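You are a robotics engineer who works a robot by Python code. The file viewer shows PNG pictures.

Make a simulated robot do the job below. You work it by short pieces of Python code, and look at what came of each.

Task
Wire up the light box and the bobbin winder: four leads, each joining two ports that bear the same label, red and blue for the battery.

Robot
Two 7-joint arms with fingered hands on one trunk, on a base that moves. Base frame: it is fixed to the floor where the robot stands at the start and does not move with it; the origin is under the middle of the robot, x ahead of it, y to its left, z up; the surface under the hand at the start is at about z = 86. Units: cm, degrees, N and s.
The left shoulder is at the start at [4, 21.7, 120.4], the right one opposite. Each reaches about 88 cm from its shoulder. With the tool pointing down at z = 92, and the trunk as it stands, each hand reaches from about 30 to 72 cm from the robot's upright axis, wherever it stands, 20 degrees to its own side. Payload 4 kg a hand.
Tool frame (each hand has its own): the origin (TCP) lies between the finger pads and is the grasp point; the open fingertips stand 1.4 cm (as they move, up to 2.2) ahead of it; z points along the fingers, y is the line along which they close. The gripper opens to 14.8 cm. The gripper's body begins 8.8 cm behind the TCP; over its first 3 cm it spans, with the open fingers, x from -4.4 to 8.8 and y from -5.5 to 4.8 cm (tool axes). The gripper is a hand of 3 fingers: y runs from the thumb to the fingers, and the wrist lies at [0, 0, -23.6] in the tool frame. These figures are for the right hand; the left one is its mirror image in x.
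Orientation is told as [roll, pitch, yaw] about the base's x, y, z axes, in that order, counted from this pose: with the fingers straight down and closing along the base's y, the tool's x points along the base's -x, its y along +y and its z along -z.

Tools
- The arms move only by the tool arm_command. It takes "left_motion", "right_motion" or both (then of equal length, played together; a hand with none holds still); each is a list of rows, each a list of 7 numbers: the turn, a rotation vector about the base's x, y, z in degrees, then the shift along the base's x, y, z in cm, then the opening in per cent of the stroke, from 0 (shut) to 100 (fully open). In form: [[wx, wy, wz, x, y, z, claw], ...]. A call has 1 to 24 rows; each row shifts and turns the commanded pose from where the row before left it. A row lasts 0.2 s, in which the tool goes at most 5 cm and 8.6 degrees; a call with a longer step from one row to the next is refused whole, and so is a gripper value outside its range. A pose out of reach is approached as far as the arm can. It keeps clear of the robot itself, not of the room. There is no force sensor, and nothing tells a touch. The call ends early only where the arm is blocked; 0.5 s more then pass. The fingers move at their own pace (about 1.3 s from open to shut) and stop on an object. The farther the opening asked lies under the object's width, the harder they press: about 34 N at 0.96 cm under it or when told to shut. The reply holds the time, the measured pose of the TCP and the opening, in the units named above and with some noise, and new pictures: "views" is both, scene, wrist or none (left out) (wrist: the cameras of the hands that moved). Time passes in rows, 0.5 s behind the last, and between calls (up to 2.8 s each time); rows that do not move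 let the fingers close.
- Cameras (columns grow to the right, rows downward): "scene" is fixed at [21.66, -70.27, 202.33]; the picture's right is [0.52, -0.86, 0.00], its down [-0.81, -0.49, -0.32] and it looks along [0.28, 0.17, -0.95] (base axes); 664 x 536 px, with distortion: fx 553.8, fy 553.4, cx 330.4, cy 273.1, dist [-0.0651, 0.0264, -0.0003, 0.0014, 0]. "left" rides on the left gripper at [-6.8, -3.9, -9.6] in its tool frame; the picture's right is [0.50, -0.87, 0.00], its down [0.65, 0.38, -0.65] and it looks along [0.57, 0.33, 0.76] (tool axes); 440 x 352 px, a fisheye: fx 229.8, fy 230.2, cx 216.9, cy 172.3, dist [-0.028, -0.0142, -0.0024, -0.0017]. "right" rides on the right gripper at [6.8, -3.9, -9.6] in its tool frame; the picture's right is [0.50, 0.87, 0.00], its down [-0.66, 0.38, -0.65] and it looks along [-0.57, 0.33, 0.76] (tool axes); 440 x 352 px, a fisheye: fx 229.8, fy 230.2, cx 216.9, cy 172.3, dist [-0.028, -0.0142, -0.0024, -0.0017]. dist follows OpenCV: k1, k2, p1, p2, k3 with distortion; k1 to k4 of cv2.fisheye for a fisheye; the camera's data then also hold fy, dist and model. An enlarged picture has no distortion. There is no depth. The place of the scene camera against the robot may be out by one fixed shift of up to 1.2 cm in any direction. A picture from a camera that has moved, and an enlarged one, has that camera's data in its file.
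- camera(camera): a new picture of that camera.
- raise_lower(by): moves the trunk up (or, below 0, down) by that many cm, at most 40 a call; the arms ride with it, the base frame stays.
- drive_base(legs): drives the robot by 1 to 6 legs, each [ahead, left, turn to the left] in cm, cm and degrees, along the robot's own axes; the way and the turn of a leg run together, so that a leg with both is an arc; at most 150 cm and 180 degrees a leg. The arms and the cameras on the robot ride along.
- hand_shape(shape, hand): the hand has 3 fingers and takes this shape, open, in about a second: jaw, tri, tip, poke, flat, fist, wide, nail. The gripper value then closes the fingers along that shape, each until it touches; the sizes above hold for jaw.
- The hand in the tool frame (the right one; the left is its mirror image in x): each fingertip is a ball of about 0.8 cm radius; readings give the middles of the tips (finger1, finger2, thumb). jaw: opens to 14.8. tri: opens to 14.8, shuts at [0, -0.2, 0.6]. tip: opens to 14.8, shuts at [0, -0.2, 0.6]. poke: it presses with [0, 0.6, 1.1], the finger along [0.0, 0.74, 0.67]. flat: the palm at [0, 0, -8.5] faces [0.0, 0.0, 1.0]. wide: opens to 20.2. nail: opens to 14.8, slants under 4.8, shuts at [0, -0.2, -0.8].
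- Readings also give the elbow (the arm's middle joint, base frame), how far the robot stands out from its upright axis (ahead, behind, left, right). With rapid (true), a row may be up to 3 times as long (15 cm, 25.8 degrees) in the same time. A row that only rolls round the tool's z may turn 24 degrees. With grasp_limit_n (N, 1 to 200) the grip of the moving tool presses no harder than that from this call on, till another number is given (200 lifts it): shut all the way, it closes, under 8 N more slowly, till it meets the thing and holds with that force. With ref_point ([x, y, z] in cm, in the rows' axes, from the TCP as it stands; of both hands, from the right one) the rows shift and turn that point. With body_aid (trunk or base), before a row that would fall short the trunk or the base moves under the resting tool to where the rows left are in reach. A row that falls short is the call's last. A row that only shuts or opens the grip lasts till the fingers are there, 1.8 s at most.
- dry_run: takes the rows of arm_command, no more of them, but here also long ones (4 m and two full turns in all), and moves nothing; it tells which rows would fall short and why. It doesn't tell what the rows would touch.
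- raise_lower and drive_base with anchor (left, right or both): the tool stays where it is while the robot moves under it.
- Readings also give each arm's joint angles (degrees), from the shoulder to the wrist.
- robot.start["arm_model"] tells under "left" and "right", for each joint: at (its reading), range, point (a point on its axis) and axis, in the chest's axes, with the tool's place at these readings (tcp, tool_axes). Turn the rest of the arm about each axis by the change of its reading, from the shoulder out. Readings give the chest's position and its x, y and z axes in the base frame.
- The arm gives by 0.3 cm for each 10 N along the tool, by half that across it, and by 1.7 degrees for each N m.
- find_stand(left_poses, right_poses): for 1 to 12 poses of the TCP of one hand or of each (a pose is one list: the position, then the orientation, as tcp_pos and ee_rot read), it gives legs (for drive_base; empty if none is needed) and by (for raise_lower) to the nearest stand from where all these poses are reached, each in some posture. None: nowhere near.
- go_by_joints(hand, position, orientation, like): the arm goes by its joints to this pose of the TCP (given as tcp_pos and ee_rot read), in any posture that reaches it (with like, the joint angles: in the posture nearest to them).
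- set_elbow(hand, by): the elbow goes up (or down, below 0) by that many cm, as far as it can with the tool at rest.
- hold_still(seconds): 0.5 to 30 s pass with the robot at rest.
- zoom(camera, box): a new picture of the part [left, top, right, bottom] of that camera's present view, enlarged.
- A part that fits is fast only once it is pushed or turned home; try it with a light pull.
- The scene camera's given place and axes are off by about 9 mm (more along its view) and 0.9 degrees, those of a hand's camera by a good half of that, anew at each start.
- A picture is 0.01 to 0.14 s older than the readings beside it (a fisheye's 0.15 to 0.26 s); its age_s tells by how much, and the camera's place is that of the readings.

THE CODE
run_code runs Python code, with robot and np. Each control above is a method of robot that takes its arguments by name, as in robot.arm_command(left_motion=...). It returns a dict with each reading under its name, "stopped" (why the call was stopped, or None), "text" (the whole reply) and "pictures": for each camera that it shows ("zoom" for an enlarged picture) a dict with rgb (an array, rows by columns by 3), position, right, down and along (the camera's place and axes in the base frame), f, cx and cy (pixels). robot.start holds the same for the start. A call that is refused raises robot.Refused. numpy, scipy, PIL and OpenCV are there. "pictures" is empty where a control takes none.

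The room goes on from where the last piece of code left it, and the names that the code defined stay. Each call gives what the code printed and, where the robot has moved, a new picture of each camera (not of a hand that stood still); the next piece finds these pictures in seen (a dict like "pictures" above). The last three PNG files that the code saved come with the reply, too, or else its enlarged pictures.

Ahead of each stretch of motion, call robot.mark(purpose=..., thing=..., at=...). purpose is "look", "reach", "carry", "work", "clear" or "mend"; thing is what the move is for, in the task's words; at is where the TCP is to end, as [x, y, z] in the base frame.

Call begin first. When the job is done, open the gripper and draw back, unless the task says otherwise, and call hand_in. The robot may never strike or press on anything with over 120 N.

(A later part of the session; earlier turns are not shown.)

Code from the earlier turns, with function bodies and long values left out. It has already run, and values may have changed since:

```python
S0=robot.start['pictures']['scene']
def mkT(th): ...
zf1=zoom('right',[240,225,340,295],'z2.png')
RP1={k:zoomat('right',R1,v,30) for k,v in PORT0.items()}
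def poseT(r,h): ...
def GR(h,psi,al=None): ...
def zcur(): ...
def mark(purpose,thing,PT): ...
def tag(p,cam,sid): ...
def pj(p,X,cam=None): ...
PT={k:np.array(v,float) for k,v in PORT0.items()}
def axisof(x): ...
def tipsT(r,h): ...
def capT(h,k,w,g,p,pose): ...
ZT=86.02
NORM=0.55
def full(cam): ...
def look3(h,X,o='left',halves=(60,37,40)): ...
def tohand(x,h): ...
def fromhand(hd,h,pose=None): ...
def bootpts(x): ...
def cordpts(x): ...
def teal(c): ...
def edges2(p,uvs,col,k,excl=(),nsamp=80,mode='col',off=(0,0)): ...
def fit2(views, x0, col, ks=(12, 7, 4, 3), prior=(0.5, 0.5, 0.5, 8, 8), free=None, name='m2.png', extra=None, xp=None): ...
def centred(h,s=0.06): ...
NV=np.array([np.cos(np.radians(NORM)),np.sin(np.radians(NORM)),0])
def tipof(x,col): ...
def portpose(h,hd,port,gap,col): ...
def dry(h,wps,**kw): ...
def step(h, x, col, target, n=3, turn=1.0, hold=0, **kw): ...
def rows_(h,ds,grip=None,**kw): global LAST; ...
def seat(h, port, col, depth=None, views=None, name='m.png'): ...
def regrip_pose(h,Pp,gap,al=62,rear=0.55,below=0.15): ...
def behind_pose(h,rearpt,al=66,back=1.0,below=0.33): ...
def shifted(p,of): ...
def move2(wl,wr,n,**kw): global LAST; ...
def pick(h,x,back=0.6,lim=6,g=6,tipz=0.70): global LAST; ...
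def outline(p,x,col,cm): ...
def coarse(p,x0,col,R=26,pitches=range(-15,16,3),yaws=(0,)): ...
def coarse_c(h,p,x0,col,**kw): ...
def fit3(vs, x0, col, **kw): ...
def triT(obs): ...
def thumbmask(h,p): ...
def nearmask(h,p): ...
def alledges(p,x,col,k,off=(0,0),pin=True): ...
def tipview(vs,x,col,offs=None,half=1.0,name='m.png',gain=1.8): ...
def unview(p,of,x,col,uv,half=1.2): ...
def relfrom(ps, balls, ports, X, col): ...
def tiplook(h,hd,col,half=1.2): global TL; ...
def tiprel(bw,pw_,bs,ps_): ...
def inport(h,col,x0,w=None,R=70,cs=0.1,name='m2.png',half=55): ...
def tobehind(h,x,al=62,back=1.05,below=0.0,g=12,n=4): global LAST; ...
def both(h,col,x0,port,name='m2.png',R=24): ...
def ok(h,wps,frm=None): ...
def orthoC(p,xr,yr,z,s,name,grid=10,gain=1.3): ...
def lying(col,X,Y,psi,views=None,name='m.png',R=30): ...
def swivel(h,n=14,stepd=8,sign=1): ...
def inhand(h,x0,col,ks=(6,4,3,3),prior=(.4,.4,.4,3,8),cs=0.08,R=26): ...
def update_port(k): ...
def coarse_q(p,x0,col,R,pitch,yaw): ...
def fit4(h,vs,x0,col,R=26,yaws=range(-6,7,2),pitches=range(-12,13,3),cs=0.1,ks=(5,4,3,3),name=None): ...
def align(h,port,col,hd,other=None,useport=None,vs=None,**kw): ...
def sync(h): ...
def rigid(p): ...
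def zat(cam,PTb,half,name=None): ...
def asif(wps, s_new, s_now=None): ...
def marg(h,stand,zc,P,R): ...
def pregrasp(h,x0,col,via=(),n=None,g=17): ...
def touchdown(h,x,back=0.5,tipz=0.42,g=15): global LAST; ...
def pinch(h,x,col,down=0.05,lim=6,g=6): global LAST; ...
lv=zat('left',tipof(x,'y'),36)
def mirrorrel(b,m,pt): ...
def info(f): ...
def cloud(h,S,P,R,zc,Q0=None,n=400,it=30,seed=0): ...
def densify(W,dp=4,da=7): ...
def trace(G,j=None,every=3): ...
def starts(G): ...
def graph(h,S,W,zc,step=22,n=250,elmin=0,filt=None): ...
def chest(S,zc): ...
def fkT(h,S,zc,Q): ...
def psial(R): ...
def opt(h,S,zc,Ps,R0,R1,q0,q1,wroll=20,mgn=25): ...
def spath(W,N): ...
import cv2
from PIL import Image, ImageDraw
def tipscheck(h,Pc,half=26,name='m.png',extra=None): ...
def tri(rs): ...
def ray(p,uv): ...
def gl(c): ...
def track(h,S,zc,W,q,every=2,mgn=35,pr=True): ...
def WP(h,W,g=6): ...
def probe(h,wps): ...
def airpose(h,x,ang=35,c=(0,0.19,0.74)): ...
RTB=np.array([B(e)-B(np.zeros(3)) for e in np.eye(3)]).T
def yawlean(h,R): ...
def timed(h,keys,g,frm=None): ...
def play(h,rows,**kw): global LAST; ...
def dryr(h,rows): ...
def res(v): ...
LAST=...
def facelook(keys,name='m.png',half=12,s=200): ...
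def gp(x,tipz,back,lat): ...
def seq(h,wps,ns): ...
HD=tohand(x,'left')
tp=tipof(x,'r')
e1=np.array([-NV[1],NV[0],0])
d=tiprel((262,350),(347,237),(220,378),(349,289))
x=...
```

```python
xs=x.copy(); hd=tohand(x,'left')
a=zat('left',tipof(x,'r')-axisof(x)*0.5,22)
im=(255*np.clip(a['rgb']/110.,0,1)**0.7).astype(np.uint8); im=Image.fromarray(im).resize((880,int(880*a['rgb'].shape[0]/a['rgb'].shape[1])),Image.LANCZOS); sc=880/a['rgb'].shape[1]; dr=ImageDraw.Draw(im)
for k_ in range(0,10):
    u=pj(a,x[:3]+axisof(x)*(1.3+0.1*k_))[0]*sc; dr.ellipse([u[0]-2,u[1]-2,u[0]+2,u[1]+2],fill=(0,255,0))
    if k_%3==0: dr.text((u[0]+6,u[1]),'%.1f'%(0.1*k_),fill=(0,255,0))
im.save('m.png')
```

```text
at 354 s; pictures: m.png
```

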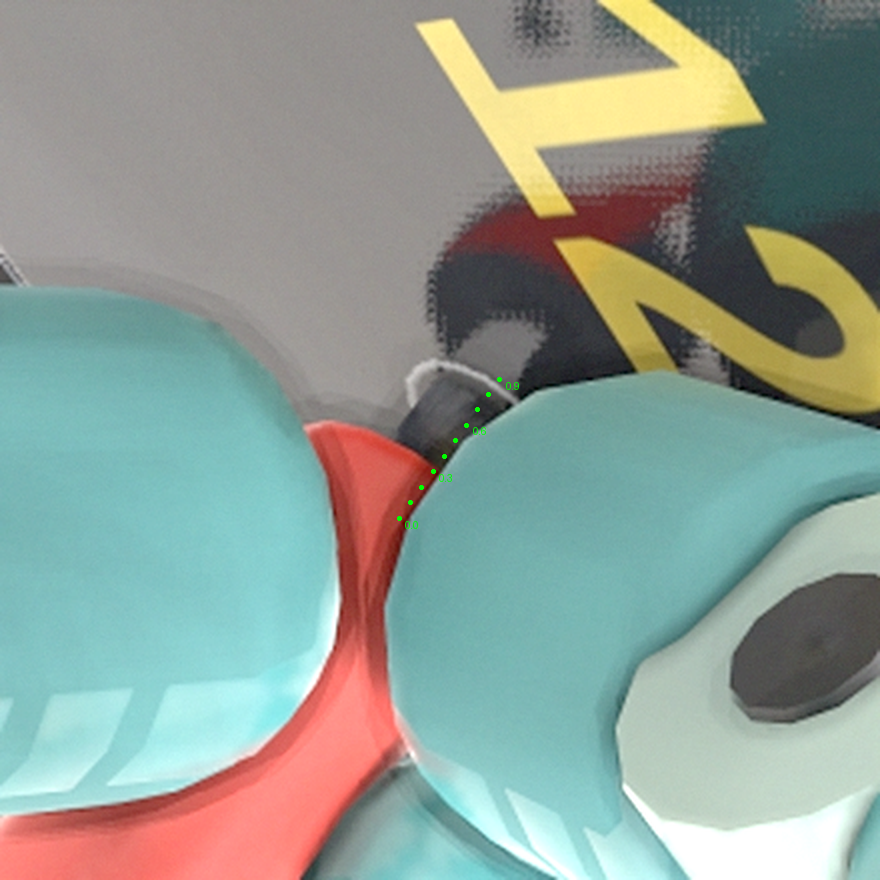

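```python
P0,R0=poseT(LAST,'left')[:2]
Rn=GR('left',NORM,61); Pn=xs[:3]+NV*0.03-Rn@np.array([0,-0.07,1.05]); print(P0,Pn)
f_=RTB@(NV*0.15)
rows=[[0,0,0,*map(float,f_),6],[0,0,0,0,0,0,14]]+timed('left',[(3,*Pn,NORM,61)],14,frm=(P0+NV*0.15,R0))
t_=dryr('left',rows); print(t_)
if t_.startswith('every'):
    play('left',rows)
    x0=xs.copy(); x0[4]=3
    x=inhand('left',x0,'r')
    seat('left','B12','r',name='m2.png')
```

```text
[ 82.44  -50.543  90.   ] [ 81.821 -50.496  89.322]
rows 3 max step 0.49 max turn 3.28
every row is in reach
t 358.5 stopped None left tcp [54.95, -78.94, 89.35] T [ 81.958 -50.338  89.35 ] rot [-61.1, -0.1, 66.8] w 2.01
   tips [[-1.62, 0.88, 0.6], [1.59, 0.92, 0.58], [-0.01, -1.9, 0.57]] q [64.8, 1.2, -81.7, 61.9, 37.1, -107.4, -50.3] elbow [ 58.434 -22.421 104.9  ]
coarse 212 [ 82.871 -50.243  88.796   0.737   3.   ] -8 -16
plug [ 82.879 -50.254  88.804   3.789   7.866] sd [0.048 0.046 0.064 0.903 1.153] offs [-0. -0.] [[74, 32, 17]]
tips-plug (fwd,left,up) [[-0.73, 1.59, -0.51], [-0.96, -1.61, -0.54], [0.49, -0.1, 1.93]]
inhand (array([-0.077,  0.032,  1.071]), array([-0.059, -0.598,  0.8  ]))
at 359 s; pictures: scene, left, m.png, m2.png
```

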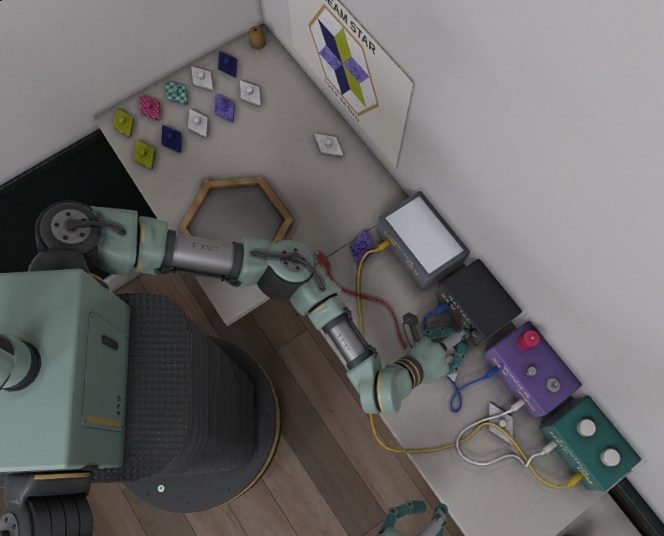

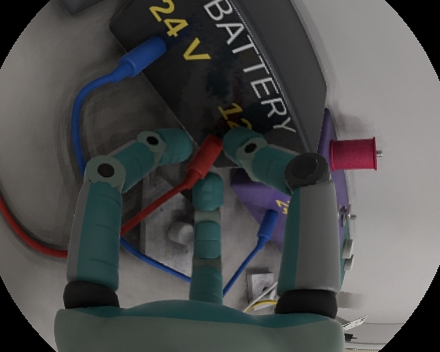

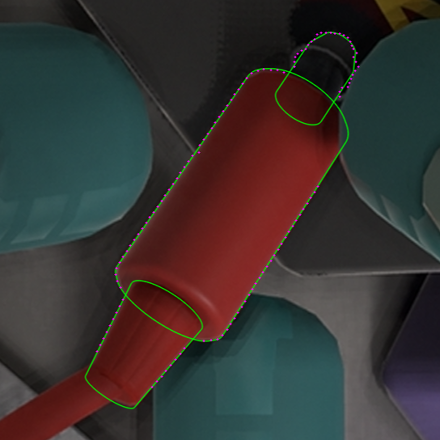

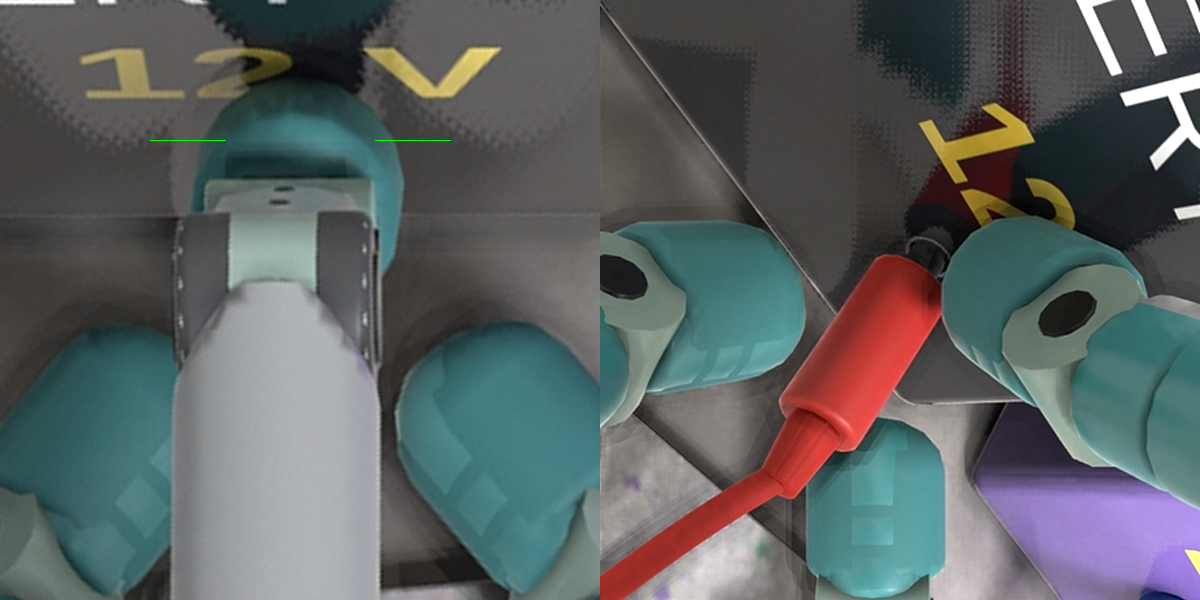

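```python
rows_('left',[(0.05,0.12,-0.2,13),(0,0,0,9),(0,0,0.12,5),(0,0.03,0.18,3),(0.05,0,0.08,3)],grasp_limit_n=11)
x0=x.copy(); x0[2]+=0.2; x0[4]=1; x0[3]=1
x=inhand('left',x0,'r')
seat('left','B12','r',name='m2.png')
```

```text
t 360.3 stopped None left tcp [55.02, -78.94, 89.43] T [ 82.022 -50.31   89.43 ] rot [-61.1, -0.1, 66.8] w 1.5
   tips [[-1.05, 0.51, 0.43], [1.05, 0.54, 0.57], [0.04, -1.29, 0.43]] q [64.8, 1.4, -81.5, 62.2, 37.2, -107.5, -50.4] elbow [ 58.711 -22.606 104.93 ]
   asked [0.1  0.15 0.18] went [0.064 0.027 0.08 ] turn [0. 0. 0.]
coarse 123 [ 82.922 -50.304  89.074   1.     -2.   ] 6 0
plug [ 82.942 -50.289  89.076   1.184  -1.157] sd [0.06  0.054 0.073 0.839 1.091] offs [-0. -0.] [[32, 13, 13]]
tips-plug (fwd,left,up) [[-0.78, 1.05, -0.3], [-0.7, -1.05, -0.4], [0.08, -0.06, 1.27]]
inhand (array([-0.014, -0.135,  0.976]), array([-0.014, -0.465,  0.885]))
at 360 s; pictures: scene, left, m.png, m2.png
```

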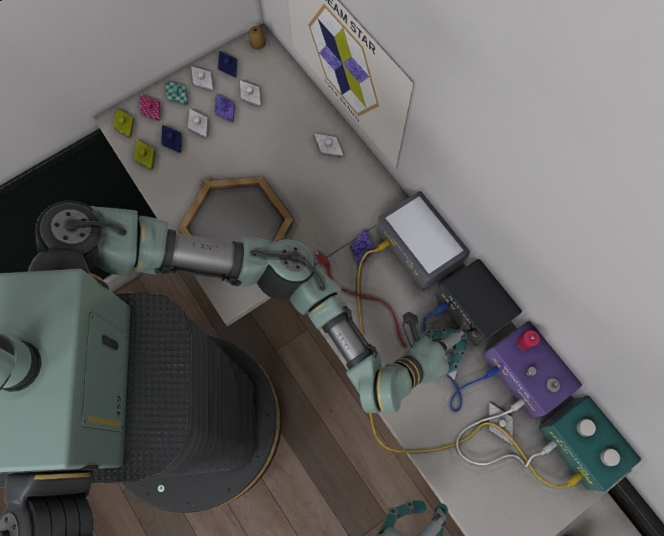

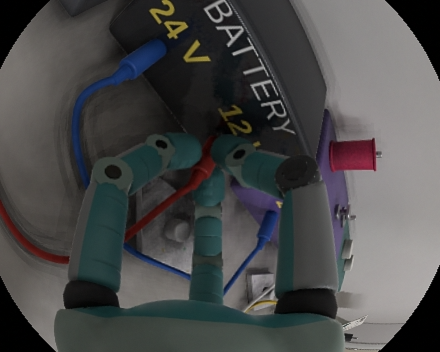

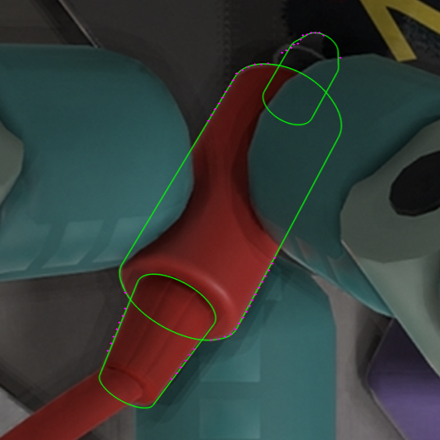

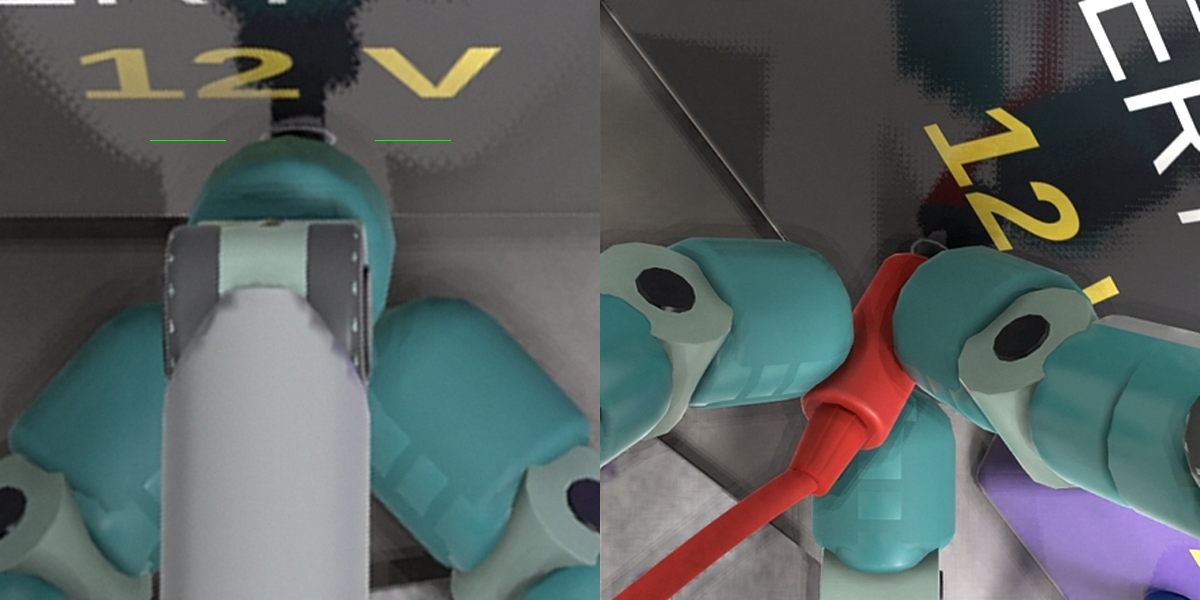

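```python
rows_('left',[(0.15,0,-0.03,2),(0.2,0,-0.03,2),(0.2,0,-0.02,2),(0.2,0,0,2),(0.2,0,0,2),(0.15,0,0,2)],grasp_limit_n=14)
x0=x.copy(); x0[0]+=0.5
x=inhand('left',x0,'r')
seat('left','B12','r',name='m2.png')
```

```text
t 362.0 stopped None left tcp [55.56, -79.18, 89.56] T [ 82.613 -50.314  89.56 ] rot [-60.9, 0.1, 66.6] w 1.48
   tips [[-0.99, 0.57, 0.41], [0.99, 0.57, 0.38], [-0.02, -1.04, 0.39]] q [65.4, 1.4, -82.0, 60.5, 36.8, -104.9, -51.6] elbow [ 58.721 -22.58  105.11 ]
   asked [ 1.1   0.   -0.08] went [ 0.591 -0.009  0.13 ] turn [-0.201  0.199 -0.2  ]
coarse 104 [ 83.47  -50.323  89.123   1.184  -4.157] 4 0
plug [ 83.426 -50.304  89.142   1.471  -3.775] sd [0.064 0.059 0.083 1.538 2.131] offs [0. 0.] [[28, 0, 13]]
tips-plug (fwd,left,up) [[-0.71, 1.0, -0.28], [-0.78, -0.98, -0.26], [0.03, 0.01, 1.14]]
inhand (array([-0.009, -0.03 ,  0.914]), array([-0.022, -0.428,  0.904]))
at 362 s; pictures: scene, left, m.png, m2.png
```

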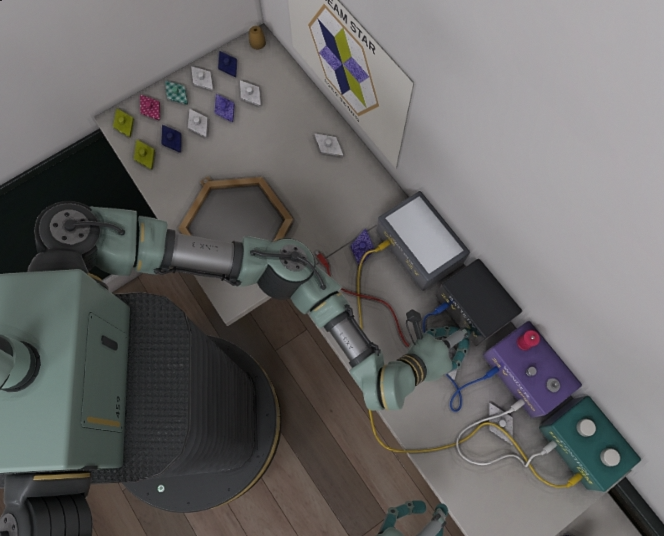

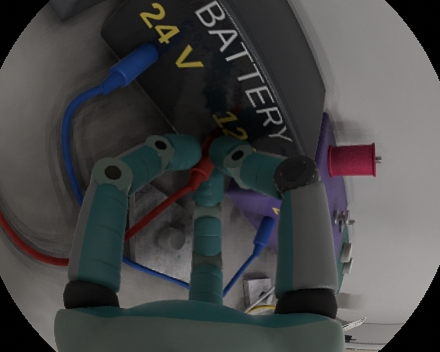

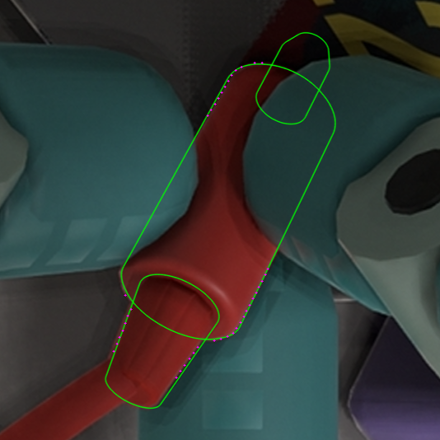

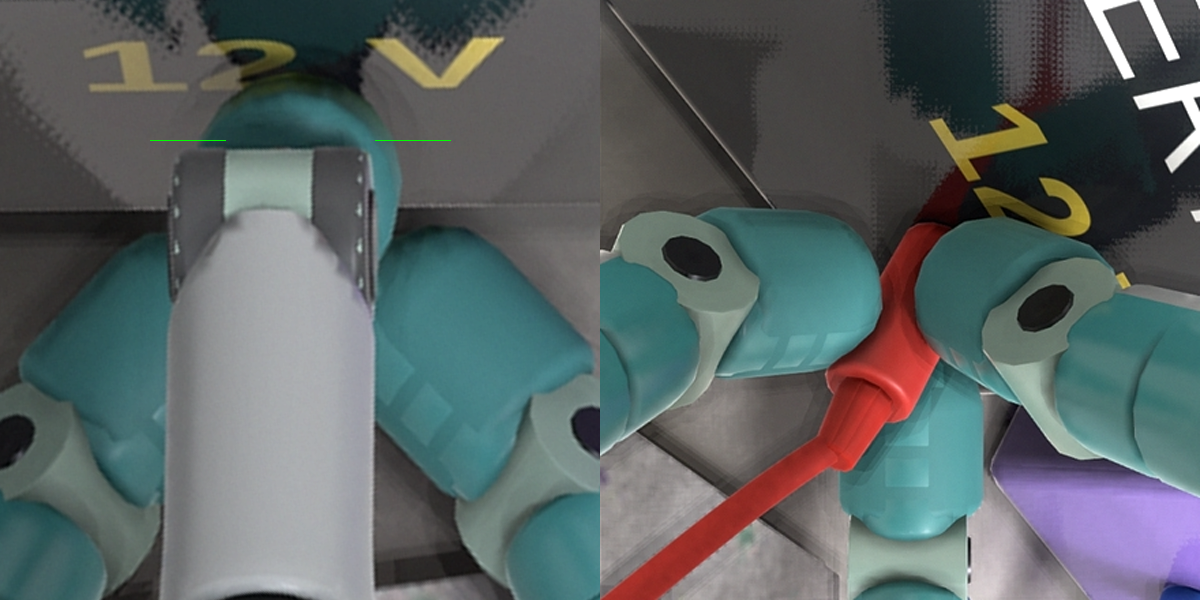

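```python
rows_('left',[(0.15,0,-0.05,2),(0.15,0,-0.03,2)])
mark('work','red lead: light pull at the battery 12 V port',poseT(LAST,'left')[0]-NV*0.4)
rows_('left',[(-0.4,0,0.04,6),(-0.35,0,0.04,6),(-0.15,0,0,6),(0,0,0,18),(-0.5,0,0.2,18),(-0.6,0,0.6,18)],grasp_limit_n=4)
PT['B12']=PT['B12']+NV*0.07
seat('left','B12','r',name='m2.png')
facelook(['B12','B24'])
```

```text
t 362.7 stopped None left tcp [55.69, -79.39, 89.36] T [ 82.816 -50.455  89.36 ] rot [-60.9, 0.1, 66.7] w 1.48
   tips [[-1.15, 0.62, 0.4], [0.99, 0.57, 0.38], [-0.02, -1.04, 0.39]] q [65.5, 1.4, -82.1, 60.0, 36.6, -104.3, -51.9] elbow [ 58.721 -22.58  105.11 ]
   asked [ 0.3   0.   -0.08] went [ 0.202 -0.142 -0.2  ] turn [ 0.  -0.   0.1]
t 365.2 stopped None left tcp [54.53, -78.69, 90.15] T [ 81.473 -50.278  90.15 ] rot [-61.1, 0.1, 66.8] w 2.54
   tips [[-1.77, 1.15, 0.6], [1.85, 1.07, 0.61], [-0.03, -2.11, 0.52]] q [64.4, 1.8, -80.2, 64.6, 37.7, -110.3, -50.0] elbow [ 58.799 -22.033 104.97 ]
   asked [-2.    0.    0.88] went [-1.341  0.19   0.79 ] turn [ 0.001 -0.2    0.1  ]
at 365 s; pictures: scene, left, m2.png, m.png
```

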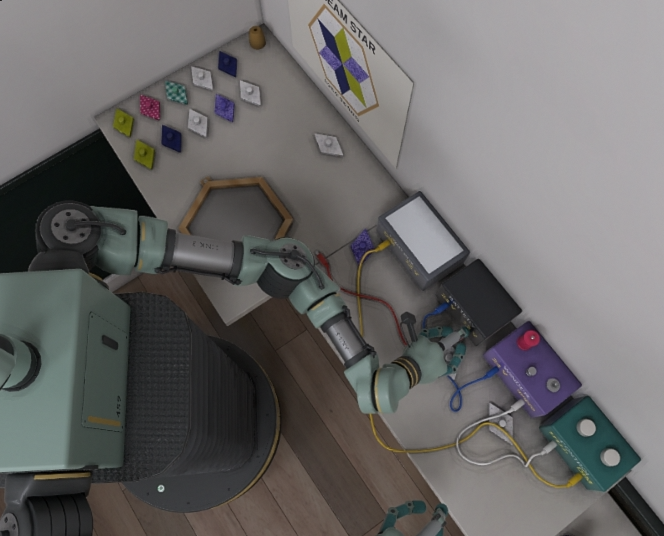

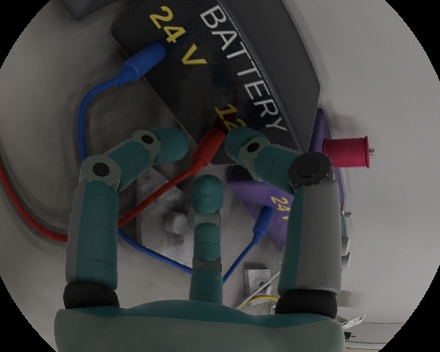

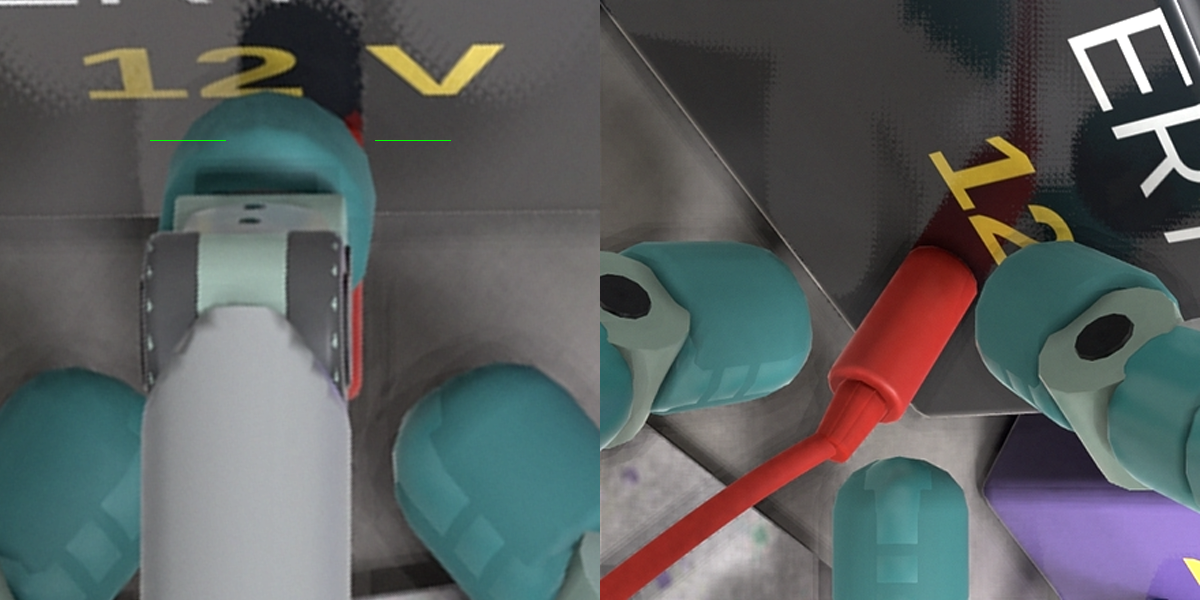

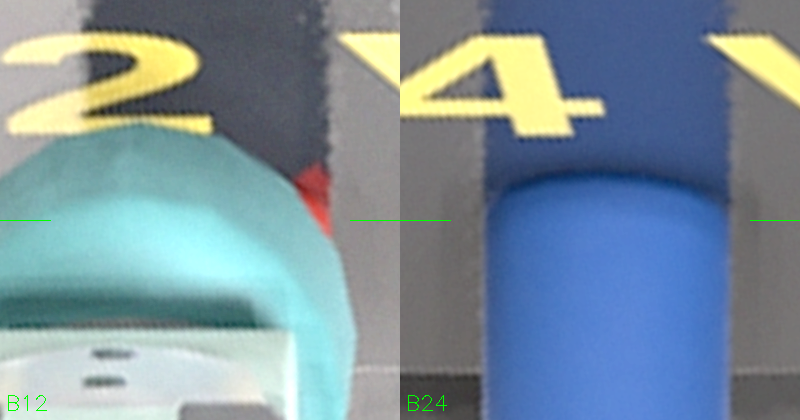

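```python
z=zat('scene',np.array([78,-19,86.5]),62); orthoC(z,(64,92),(-32,-4),86.6,34,'o.png',grid=2)
s0_=robot.start['pictures']['scene']; print(s0_['rgb'].shape)
try:
    orthoC(tag(dict(s0_),'scene',None),(64,92),(-32,-4),86.6,34,'o2.png',grid=2)
except Exception as e: print(e)
```

```text
(536, 664, 3)
at 365 s; pictures: o.png, o2.png
```

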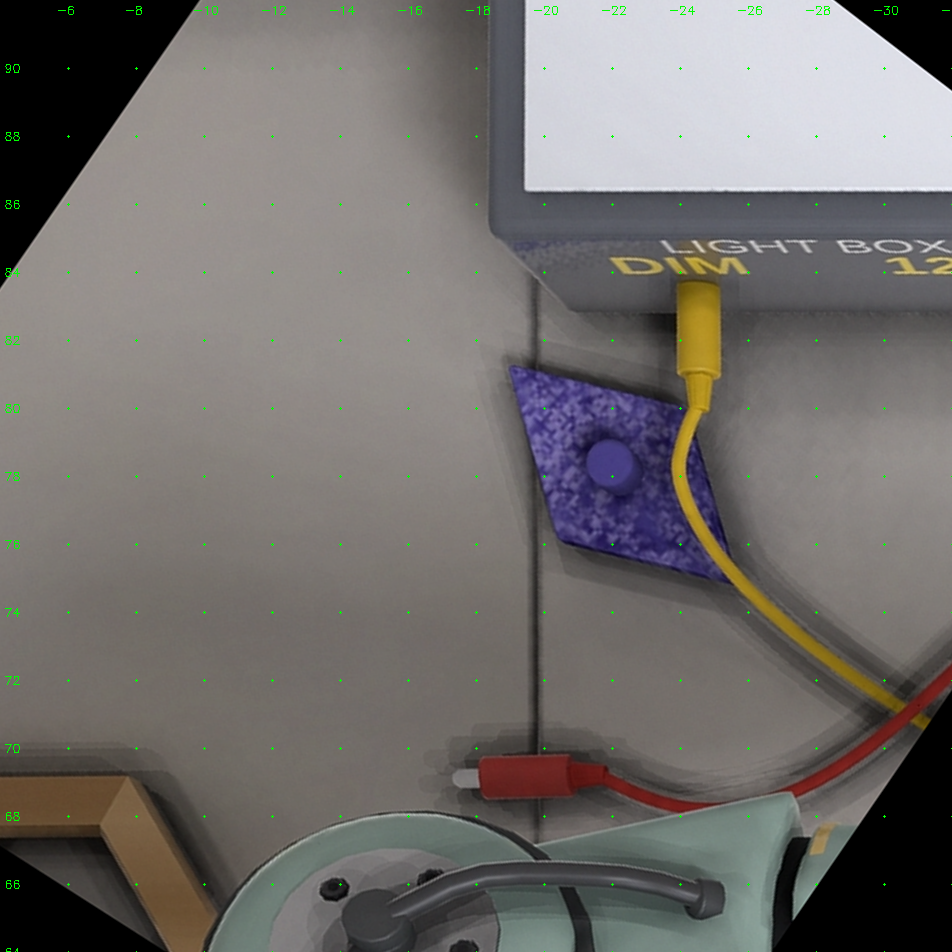

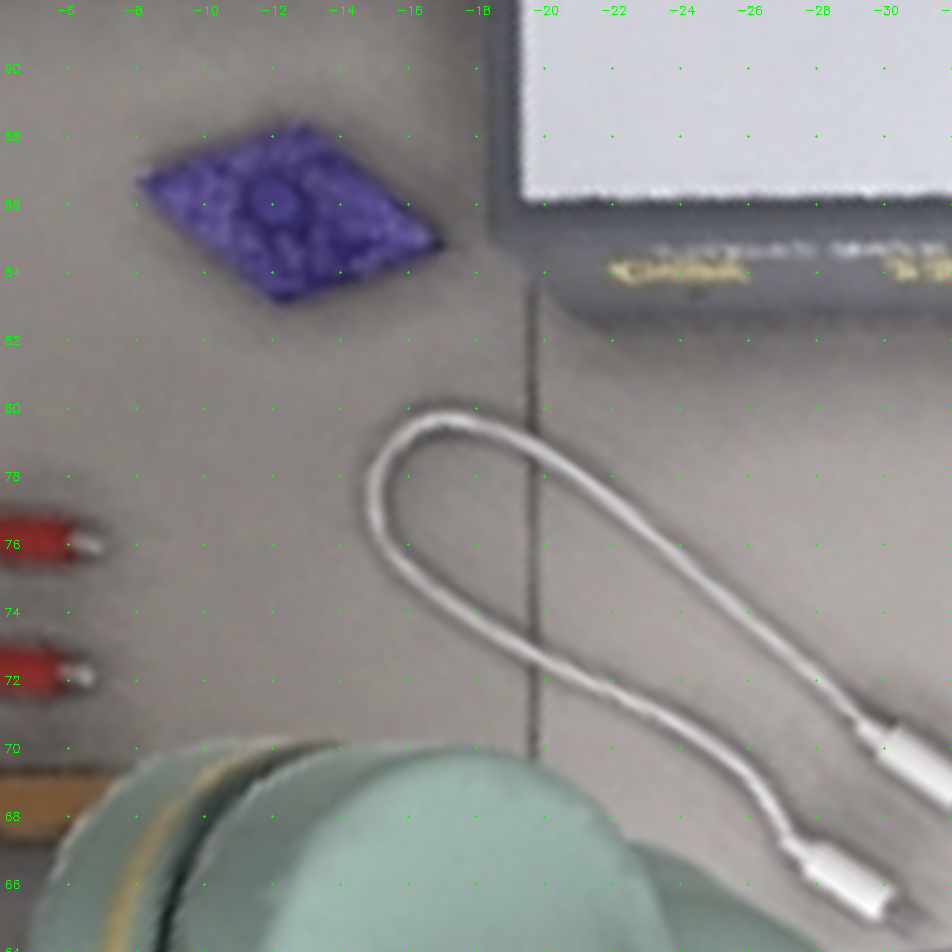

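```python
import os
print([(f,os.path.getsize(f)) for f in os.listdir('.') if f.endswith('.png')])
cands=[]
def scan(n,o,dep=0):
    if isinstance(o,dict):
        if 'rgb' in o and 'position' in o:
            if 'cam' in o: cands.append((n,o))
            elif n.split('.')[-1] in ('scene','left','right'): cands.append((n,tag(dict(o),n.split('.')[-1],None) if n.endswith('scene') else o))
        elif dep<3:
            for k,v in o.items(): scan(n+'.'+str(k),v,dep+1)
    elif isinstance(o,(list,tuple)) and dep<3 and len(o)<60:
        for i,v in enumerate(o): scan(n+'.'+str(i),v,dep+1)
for n_,o_ in list(globals().items()):
    if not n_.startswith('__') and n_ not in('cands',): scan(n_,o_)
scan('start',robot.start['pictures'])
c0=np.array([85.75,-12.6,86.6])
for n_,o_ in cands:
    try:
        u=pj(o_,c0)[0]; s_=np.linalg.norm(pj(o_,c0+[1,0,0])[0]-u); H,W_=o_['rgb'].shape[:2]
        if 0<u[0]<W_ and 0<u[1]<H: print(n_,o_.get('cam'),np.round(u),round(s_,1),o_['rgb'][int(u[1]),int(u[0])])
    except Exception as e: pass
```

```text
[('m2.png', 798473), ('s.png', 204973), ('z3.png', 378124), ('z1.png', 396144), ('o1.png', 534697), ('o2.png', 547213), ('m3.png', 927990), ('z2.png', 211505), ('o.png', 794936), ('m.png', 275967)]
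seen.scene scene [365. 197.] 4.2 [115 110 107]
S0 scene [365. 197.] 4.2 [ 57  52 100]
zr1 right [ 95. 320.] 7.5 [40 35 74]
zr2 right [344. 396.] 2.5 [46 41 85]
pl left [127. 110.] 3.4 [33 27 63]
L1 left [31. 58.] 2.4 [31 26 62]
zf1 right [395. 171.] 6.8 [ 63  57 104]
S1 scene [365. 197.] 4.2 [ 62  56 108]
RP1.LDIM right [327. 170.] 9.9 [ 70  63 110]
R2 right [410. 222.] 1.8 [64 61 84]
L2 left [ 53. 178.] 2.7 [77 87 80]
L3 left [  7. 283.] 6.0 [39 34 74]
S3 scene [365. 197.] 4.2 [105 119 114]
PO.8.1 right [327. 170.] 9.9 [ 70  63 110]
PO.24.1 right [ 95. 320.] 7.5 [40 35 74]
ROUGH.1.1 right [395. 171.] 6.8 [ 63  57 104]
ROUGH.2.1 right [395. 171.] 6.8 [ 63  57 104]
ROUGH.3.1 right [ 95. 320.] 7.5 [40 35 74]
ROUGH.12.1 right [395. 171.] 6.8 [ 63  57 104]
ROUGH.13.1 right [395. 171.] 6.8 [ 63  57 104]
ROUGH.16.1 right [ 95. 320.] 7.5 [40 35 74]
ROUGH.17.1 right [ 95. 320.] 7.5 [40 35 74]
ROUGH.18.1 right [395. 171.] 6.8 [ 63  57 104]
ROUGH.19.1 right [395. 171.] 6.8 [ 63  57 104]
PV.12.1 right [ 95. 320.] 7.5 [40 35 74]
PV.17.1 right [ 95. 320.] 7.5 [40 35 74]
FS.0 scene [404.   9.] 23.9 [105 120 114]
CAPS.6.3 scene [404.   9.] 23.9 [105 120 114]
CAPS.7.3 scene [404.   9.] 23.9 [105 120 114]
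CAPS.8.3 scene [404.   9.] 23.9 [105 120 114]
CAPS.9.3 scene [404.   9.] 23.9 [105 120 114]
PORTOBS.8.1 right [327. 170.] 9.9 [ 70  63 110]
PORTOBS.21.1 right [ 95. 320.] 7.5 [40 35 74]
S4 scene [365. 197.] 4.2 [ 64  58 110]
lv left [102. 117.] 12.9 [47 42 77]
z scene [384.  98.] 18.3 [117 112 110]
s0_ scene [365. 197.] 4.2 [ 57  52 100]
start.scene scene [365. 197.] 4.2 [ 57  52 100]
start.right right [173. 194.] 3.1 [48 42 88]
at 365 s; pictures: none, as the robot has not moved
```

```python
def rect(p,c,ang,s=30,zz=86.6,hw=(5.2,3.2)):
    U,V_=np.meshgrid(np.arange(-hw[0],hw[0],1/s),np.arange(hw[1],-hw[1],-1/s)); a=np.radians(ang)
    pts=np.c_[c[0]+U.ravel()*np.cos(a)-V_.ravel()*np.sin(a),c[1]+U.ravel()*np.sin(a)+V_.ravel()*np.cos(a),np.full(U.size,zz)]
    uv=pj(p,pts).reshape(*U.shape,2).astype(np.float32)
    return cv2.remap(p['rgb'],uv[...,0],uv[...,1],cv2.INTER_CUBIC),U,V_
zt=zat('scene',np.array([78.05,-22.25,86.6]),30)
now,U,V_=rect(zt,(78.05,-22.25),45)
olds={'S0':S0,'lv':lv,'RP':RP1['LDIM'],'zf1':zf1}
ims=[now,now[::-1,::-1]]+[rect(o,(85.75,-12.6),79)[0] for o in olds.values()]
ims=[(255*np.clip(i/np.percentile(i[60:130,90:220],99),0,1)).astype(np.uint8) for i in ims]
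Image.fromarray(np.vstack([np.hstack(ims[:2]),np.hstack(ims[2:4]),np.hstack(ims[4:6])])).resize((1248,1152),Image.LANCZOS).save('m.png')
```

```text
at 365 s; pictures: m.png
```

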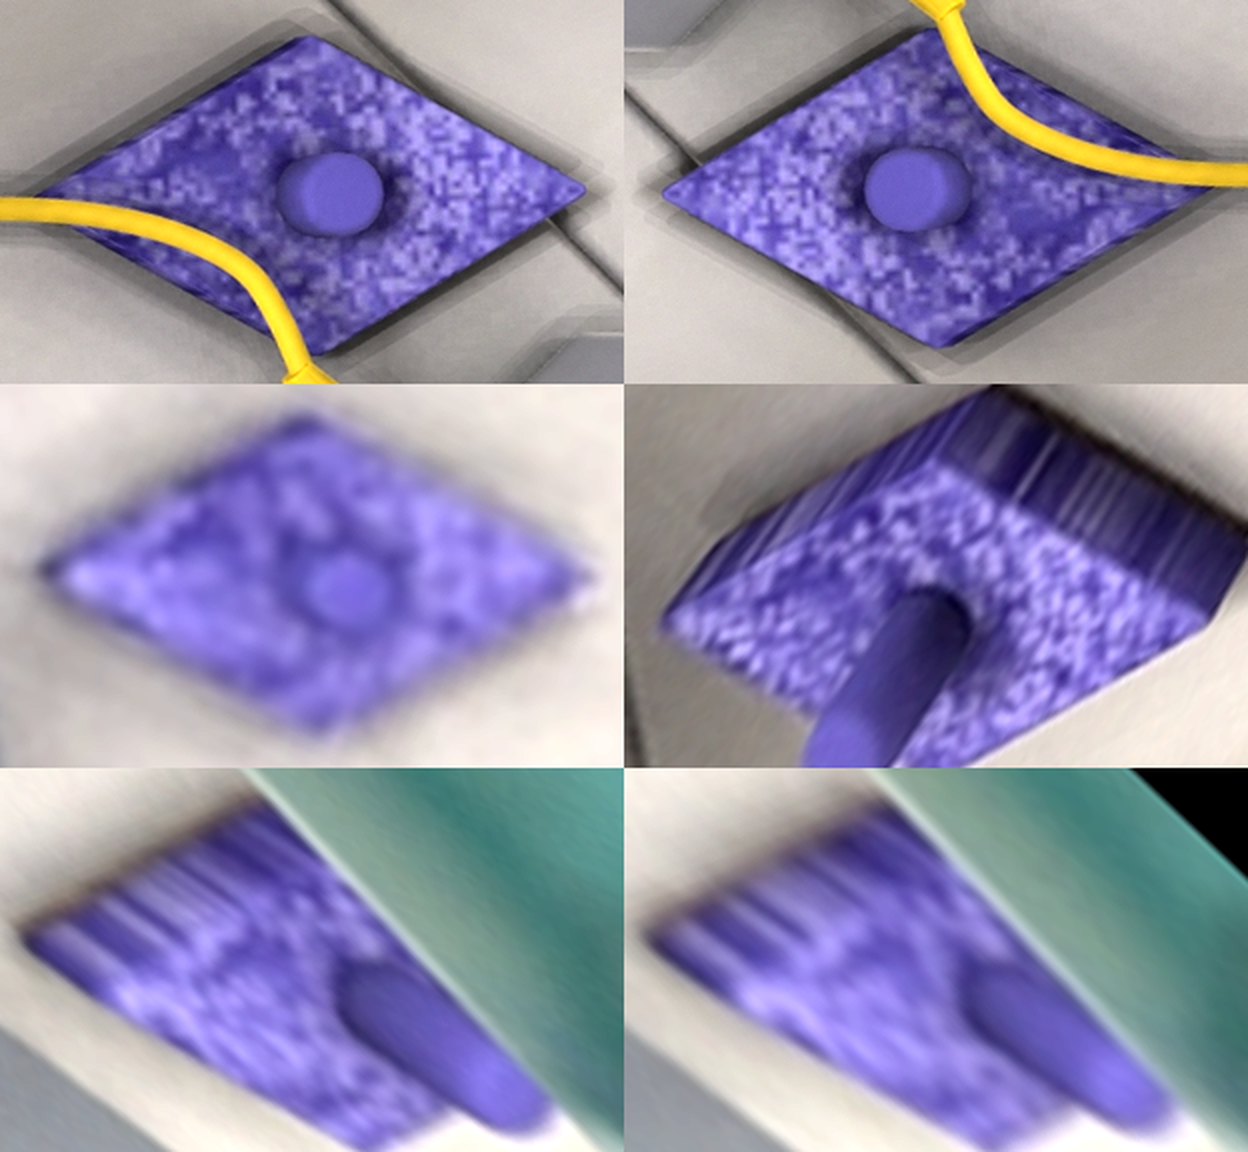

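```python
P0,R0=poseT(LAST,'left')[:2]
KN=np.array([78.05,-22.25,87.4])+np.array([0.12,0.2,0])
def knobpose(kn,ps,al,tipz,back=0.1):
    R=GR('left',ps,al); f=mkT(ps)@np.array([1,0,0]); P=np.r_[kn[:2],ZT+tipz]-f*back-R@np.array([0,0.78,0.55]); return P,R
Ph,Rh=knobpose(KN,-90,50,3.6,back=0.6); print(Ph)
keys=[(3,80.3,-50.2,93.5,0,63),(7,77,-48,97,-14,72),(12,75.5,-41,98,-50,78),(17,76.5,-28,97,-80,68),(21,78,-21,94,-89,54),(24,*Ph,-90,50)]
rr=timed('left',keys,16); rr[0][6]=rr[1][6]=rr[2][6]=18; t_=dryr('left',rr); print(t_)
if t_.startswith('every'):
    mark('mend','purple tile, put it back in its place',Ph)
    play('left',rr)
    a=zat('left',KN,70); orthoC(a,(72,84),(-28,-16),87.78,60,'o2.png',grid=1)
    z=zat('scene',KN,32); orthoC(z,(72,84),(-28,-16),87.78,60,'o.png',grid=1)
    facelook(['B12','B24','LDIM'])
```

```text
[ 78.17  -21.53   90.571]
rows 24 max step 2.93 max turn 8.09
every row is in reach
t 371.2 stopped None left tcp [63.05, -51.08, 90.56] T [ 78.226 -21.566  90.56 ] rot [-50.0, 0.0, -23.4] w 2.3
   tips [[-1.68, 1.07, 0.62], [1.72, 0.98, 0.58], [0.06, -1.95, 0.63]] q [73.1, 69.2, -93.4, 94.1, -62.5, 40.7, -72.9] elbow [ 60.949  17.232 115.21 ]
at 371 s; pictures: scene, left, o2.png, o.png, m.png
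```

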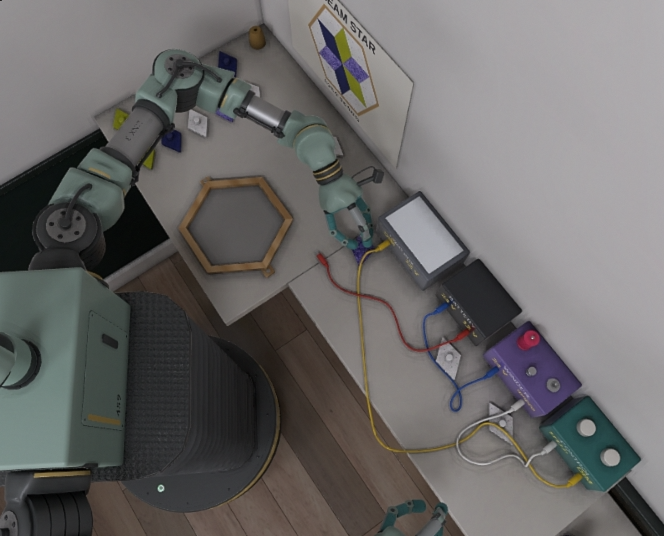

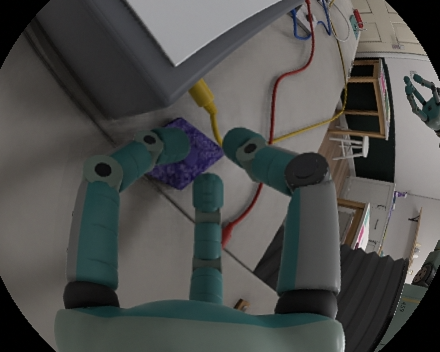

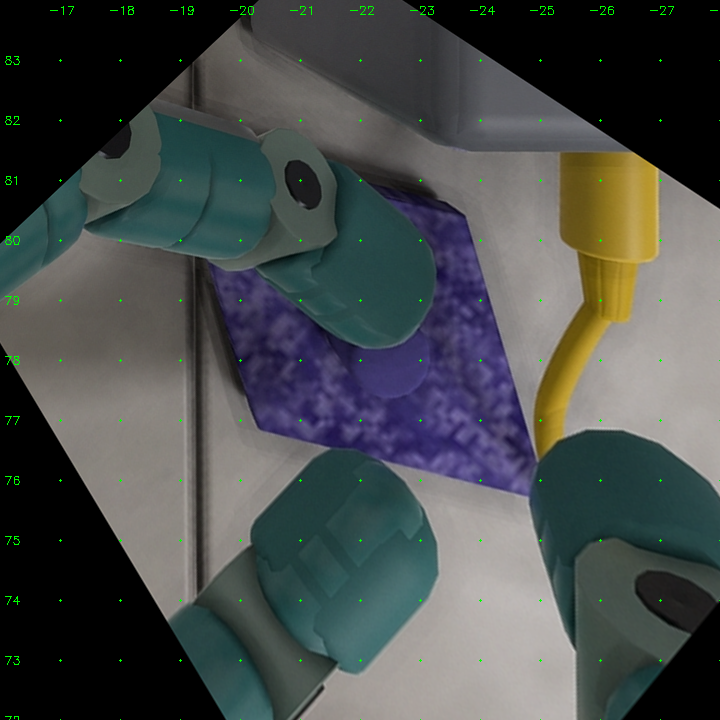

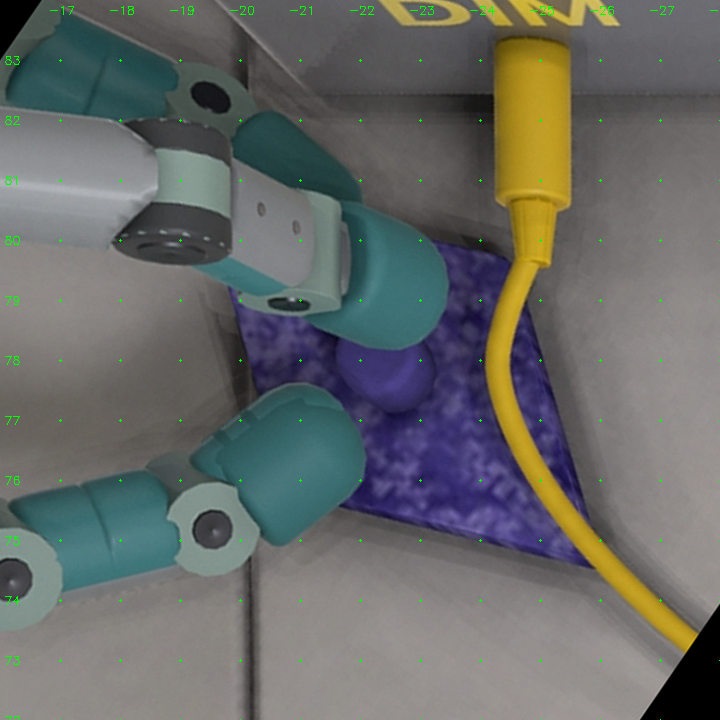

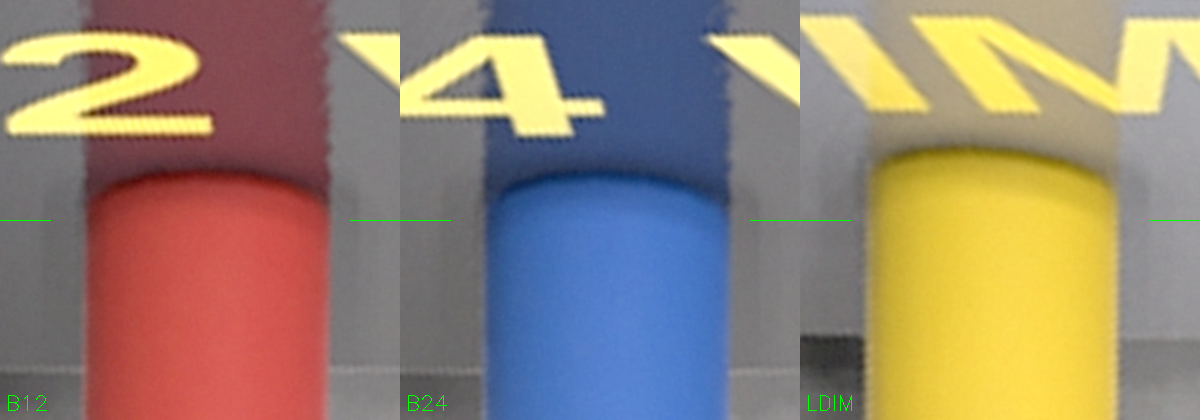

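```python
KN=np.array([78.18,-22.22,87.4])
Pk,Rk=knobpose(KN,-90,50,1.58,back=0.1)
rows=seq('left',[(Pk+[0,0.2,0.8],Rk,15),(Pk,Rk,15),(Pk,Rk,10),(Pk,Rk,6)],(2,2,1,1))
rows[-1][:6]=[0]*6
print(dryr('left',rows)); play('left',rows,grasp_limit_n=6)
print(tipsT(LAST,'left'))
a=zat('left',KN,60); Image.fromarray(a['rgb']).resize((880,880)).save('s.png')
```

```text
every row is in reach
t 382.5 stopped None left tcp [62.59, -51.51, 88.76] T [ 77.977 -22.144  88.76 ] rot [-50.0, 0.1, -23.7] w 1.87
   tips [[-1.3, 0.62, 0.35], [1.29, 0.52, 0.32], [-0.07, -1.22, 0.32]] q [70.4, 67.5, -92.8, 92.5, -61.2, 39.3, -74.9] elbow [ 61.468  16.444 114.22 ]
[[ 79.276 -22.016  88.058]
 [ 76.686 -22.053  88.158]
 [ 78.047 -23.173  89.489]]
at 383 s; pictures: scene, left, s.png
```

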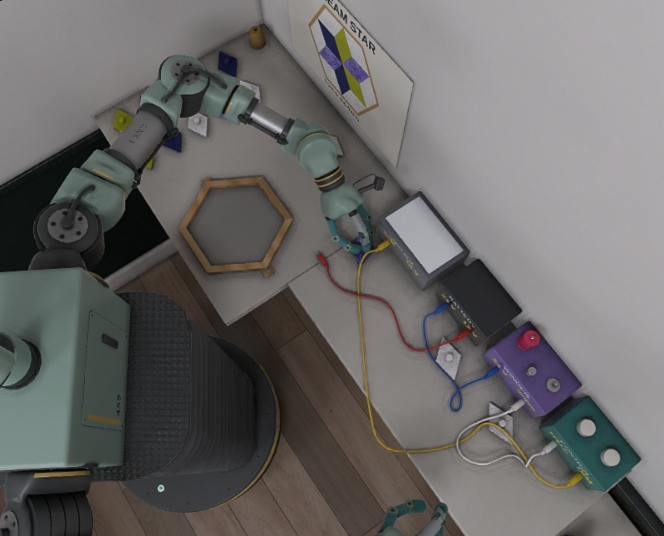

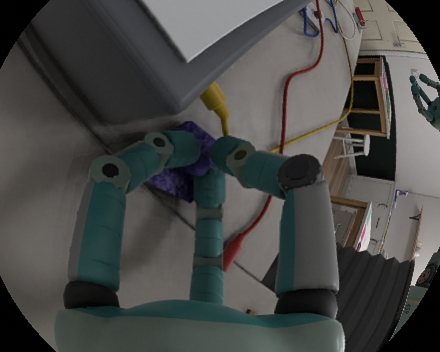

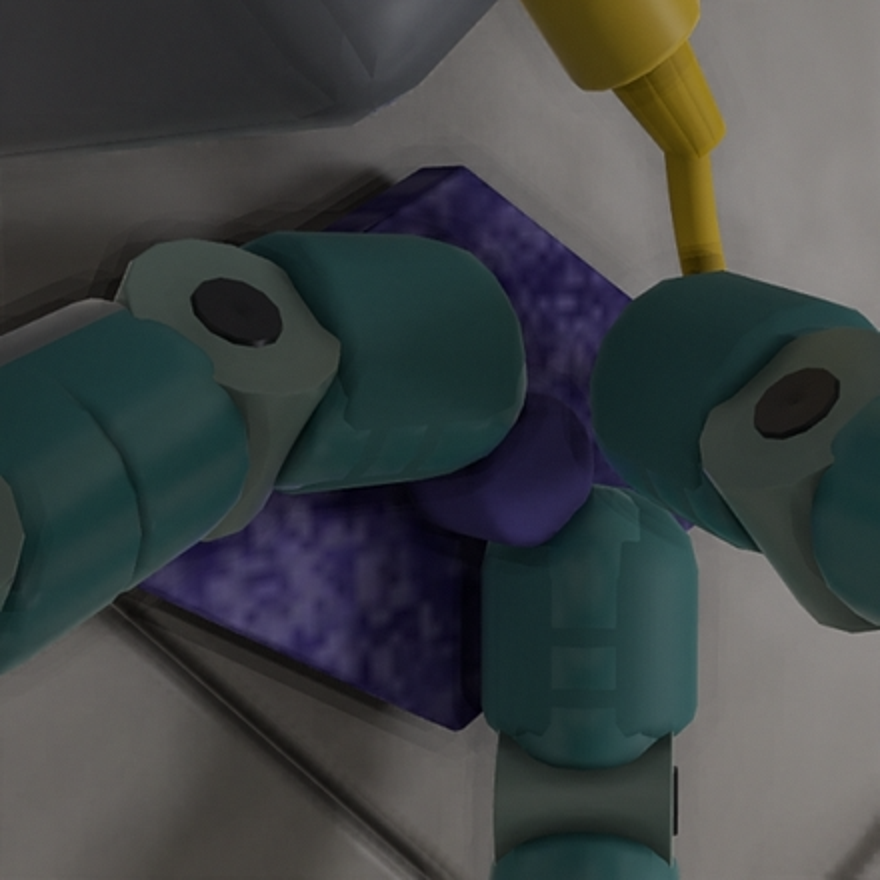

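```python
Pk,Rk=knobpose(KN,-90,50,1.58,back=0.1)
P0,R0=poseT(LAST,'left')[:2]
Pe,_=knobpose(KN+np.array([7.7,9.65,0]),-56,50,1.58,back=0.1)
d0=Pe-Pk
keys=[(5,*(P0+[0.3,4.5,0.12]),-88,50),(10,*(P0+[4.0,8.3,0.15]),-72,50),(15,*(P0+d0+[0,0,0.02]),-56,50)]
rr=timed('left',keys,6); t_=dryr('left',rr); print(t_)
if t_.startswith('every'):
    play('left',rr)
    z=zat('scene',np.array([83,-15,86.5]),50); orthoC(z,(72,94),(-28,-4),86.6,34,'o.png',grid=2)
```

```text
rows 15 max step 1.22 max turn 4.22
every row is in reach
t 388.2 stopped None left tcp [73.73, -45.66, 88.6] T [ 85.843 -12.323  88.6  ] rot [-50.0, 0.0, 10.4] w 1.87
   tips [[-1.3, 0.62, 0.35], [1.29, 0.52, 0.32], [-0.07, -1.22, 0.32]] q [81.1, 76.4, -109.8, 97.4, -91.4, 13.9, -13.4] elbow [ 58.463  20.424 117.49 ]
at 388 s; pictures: scene, left, o.png
```

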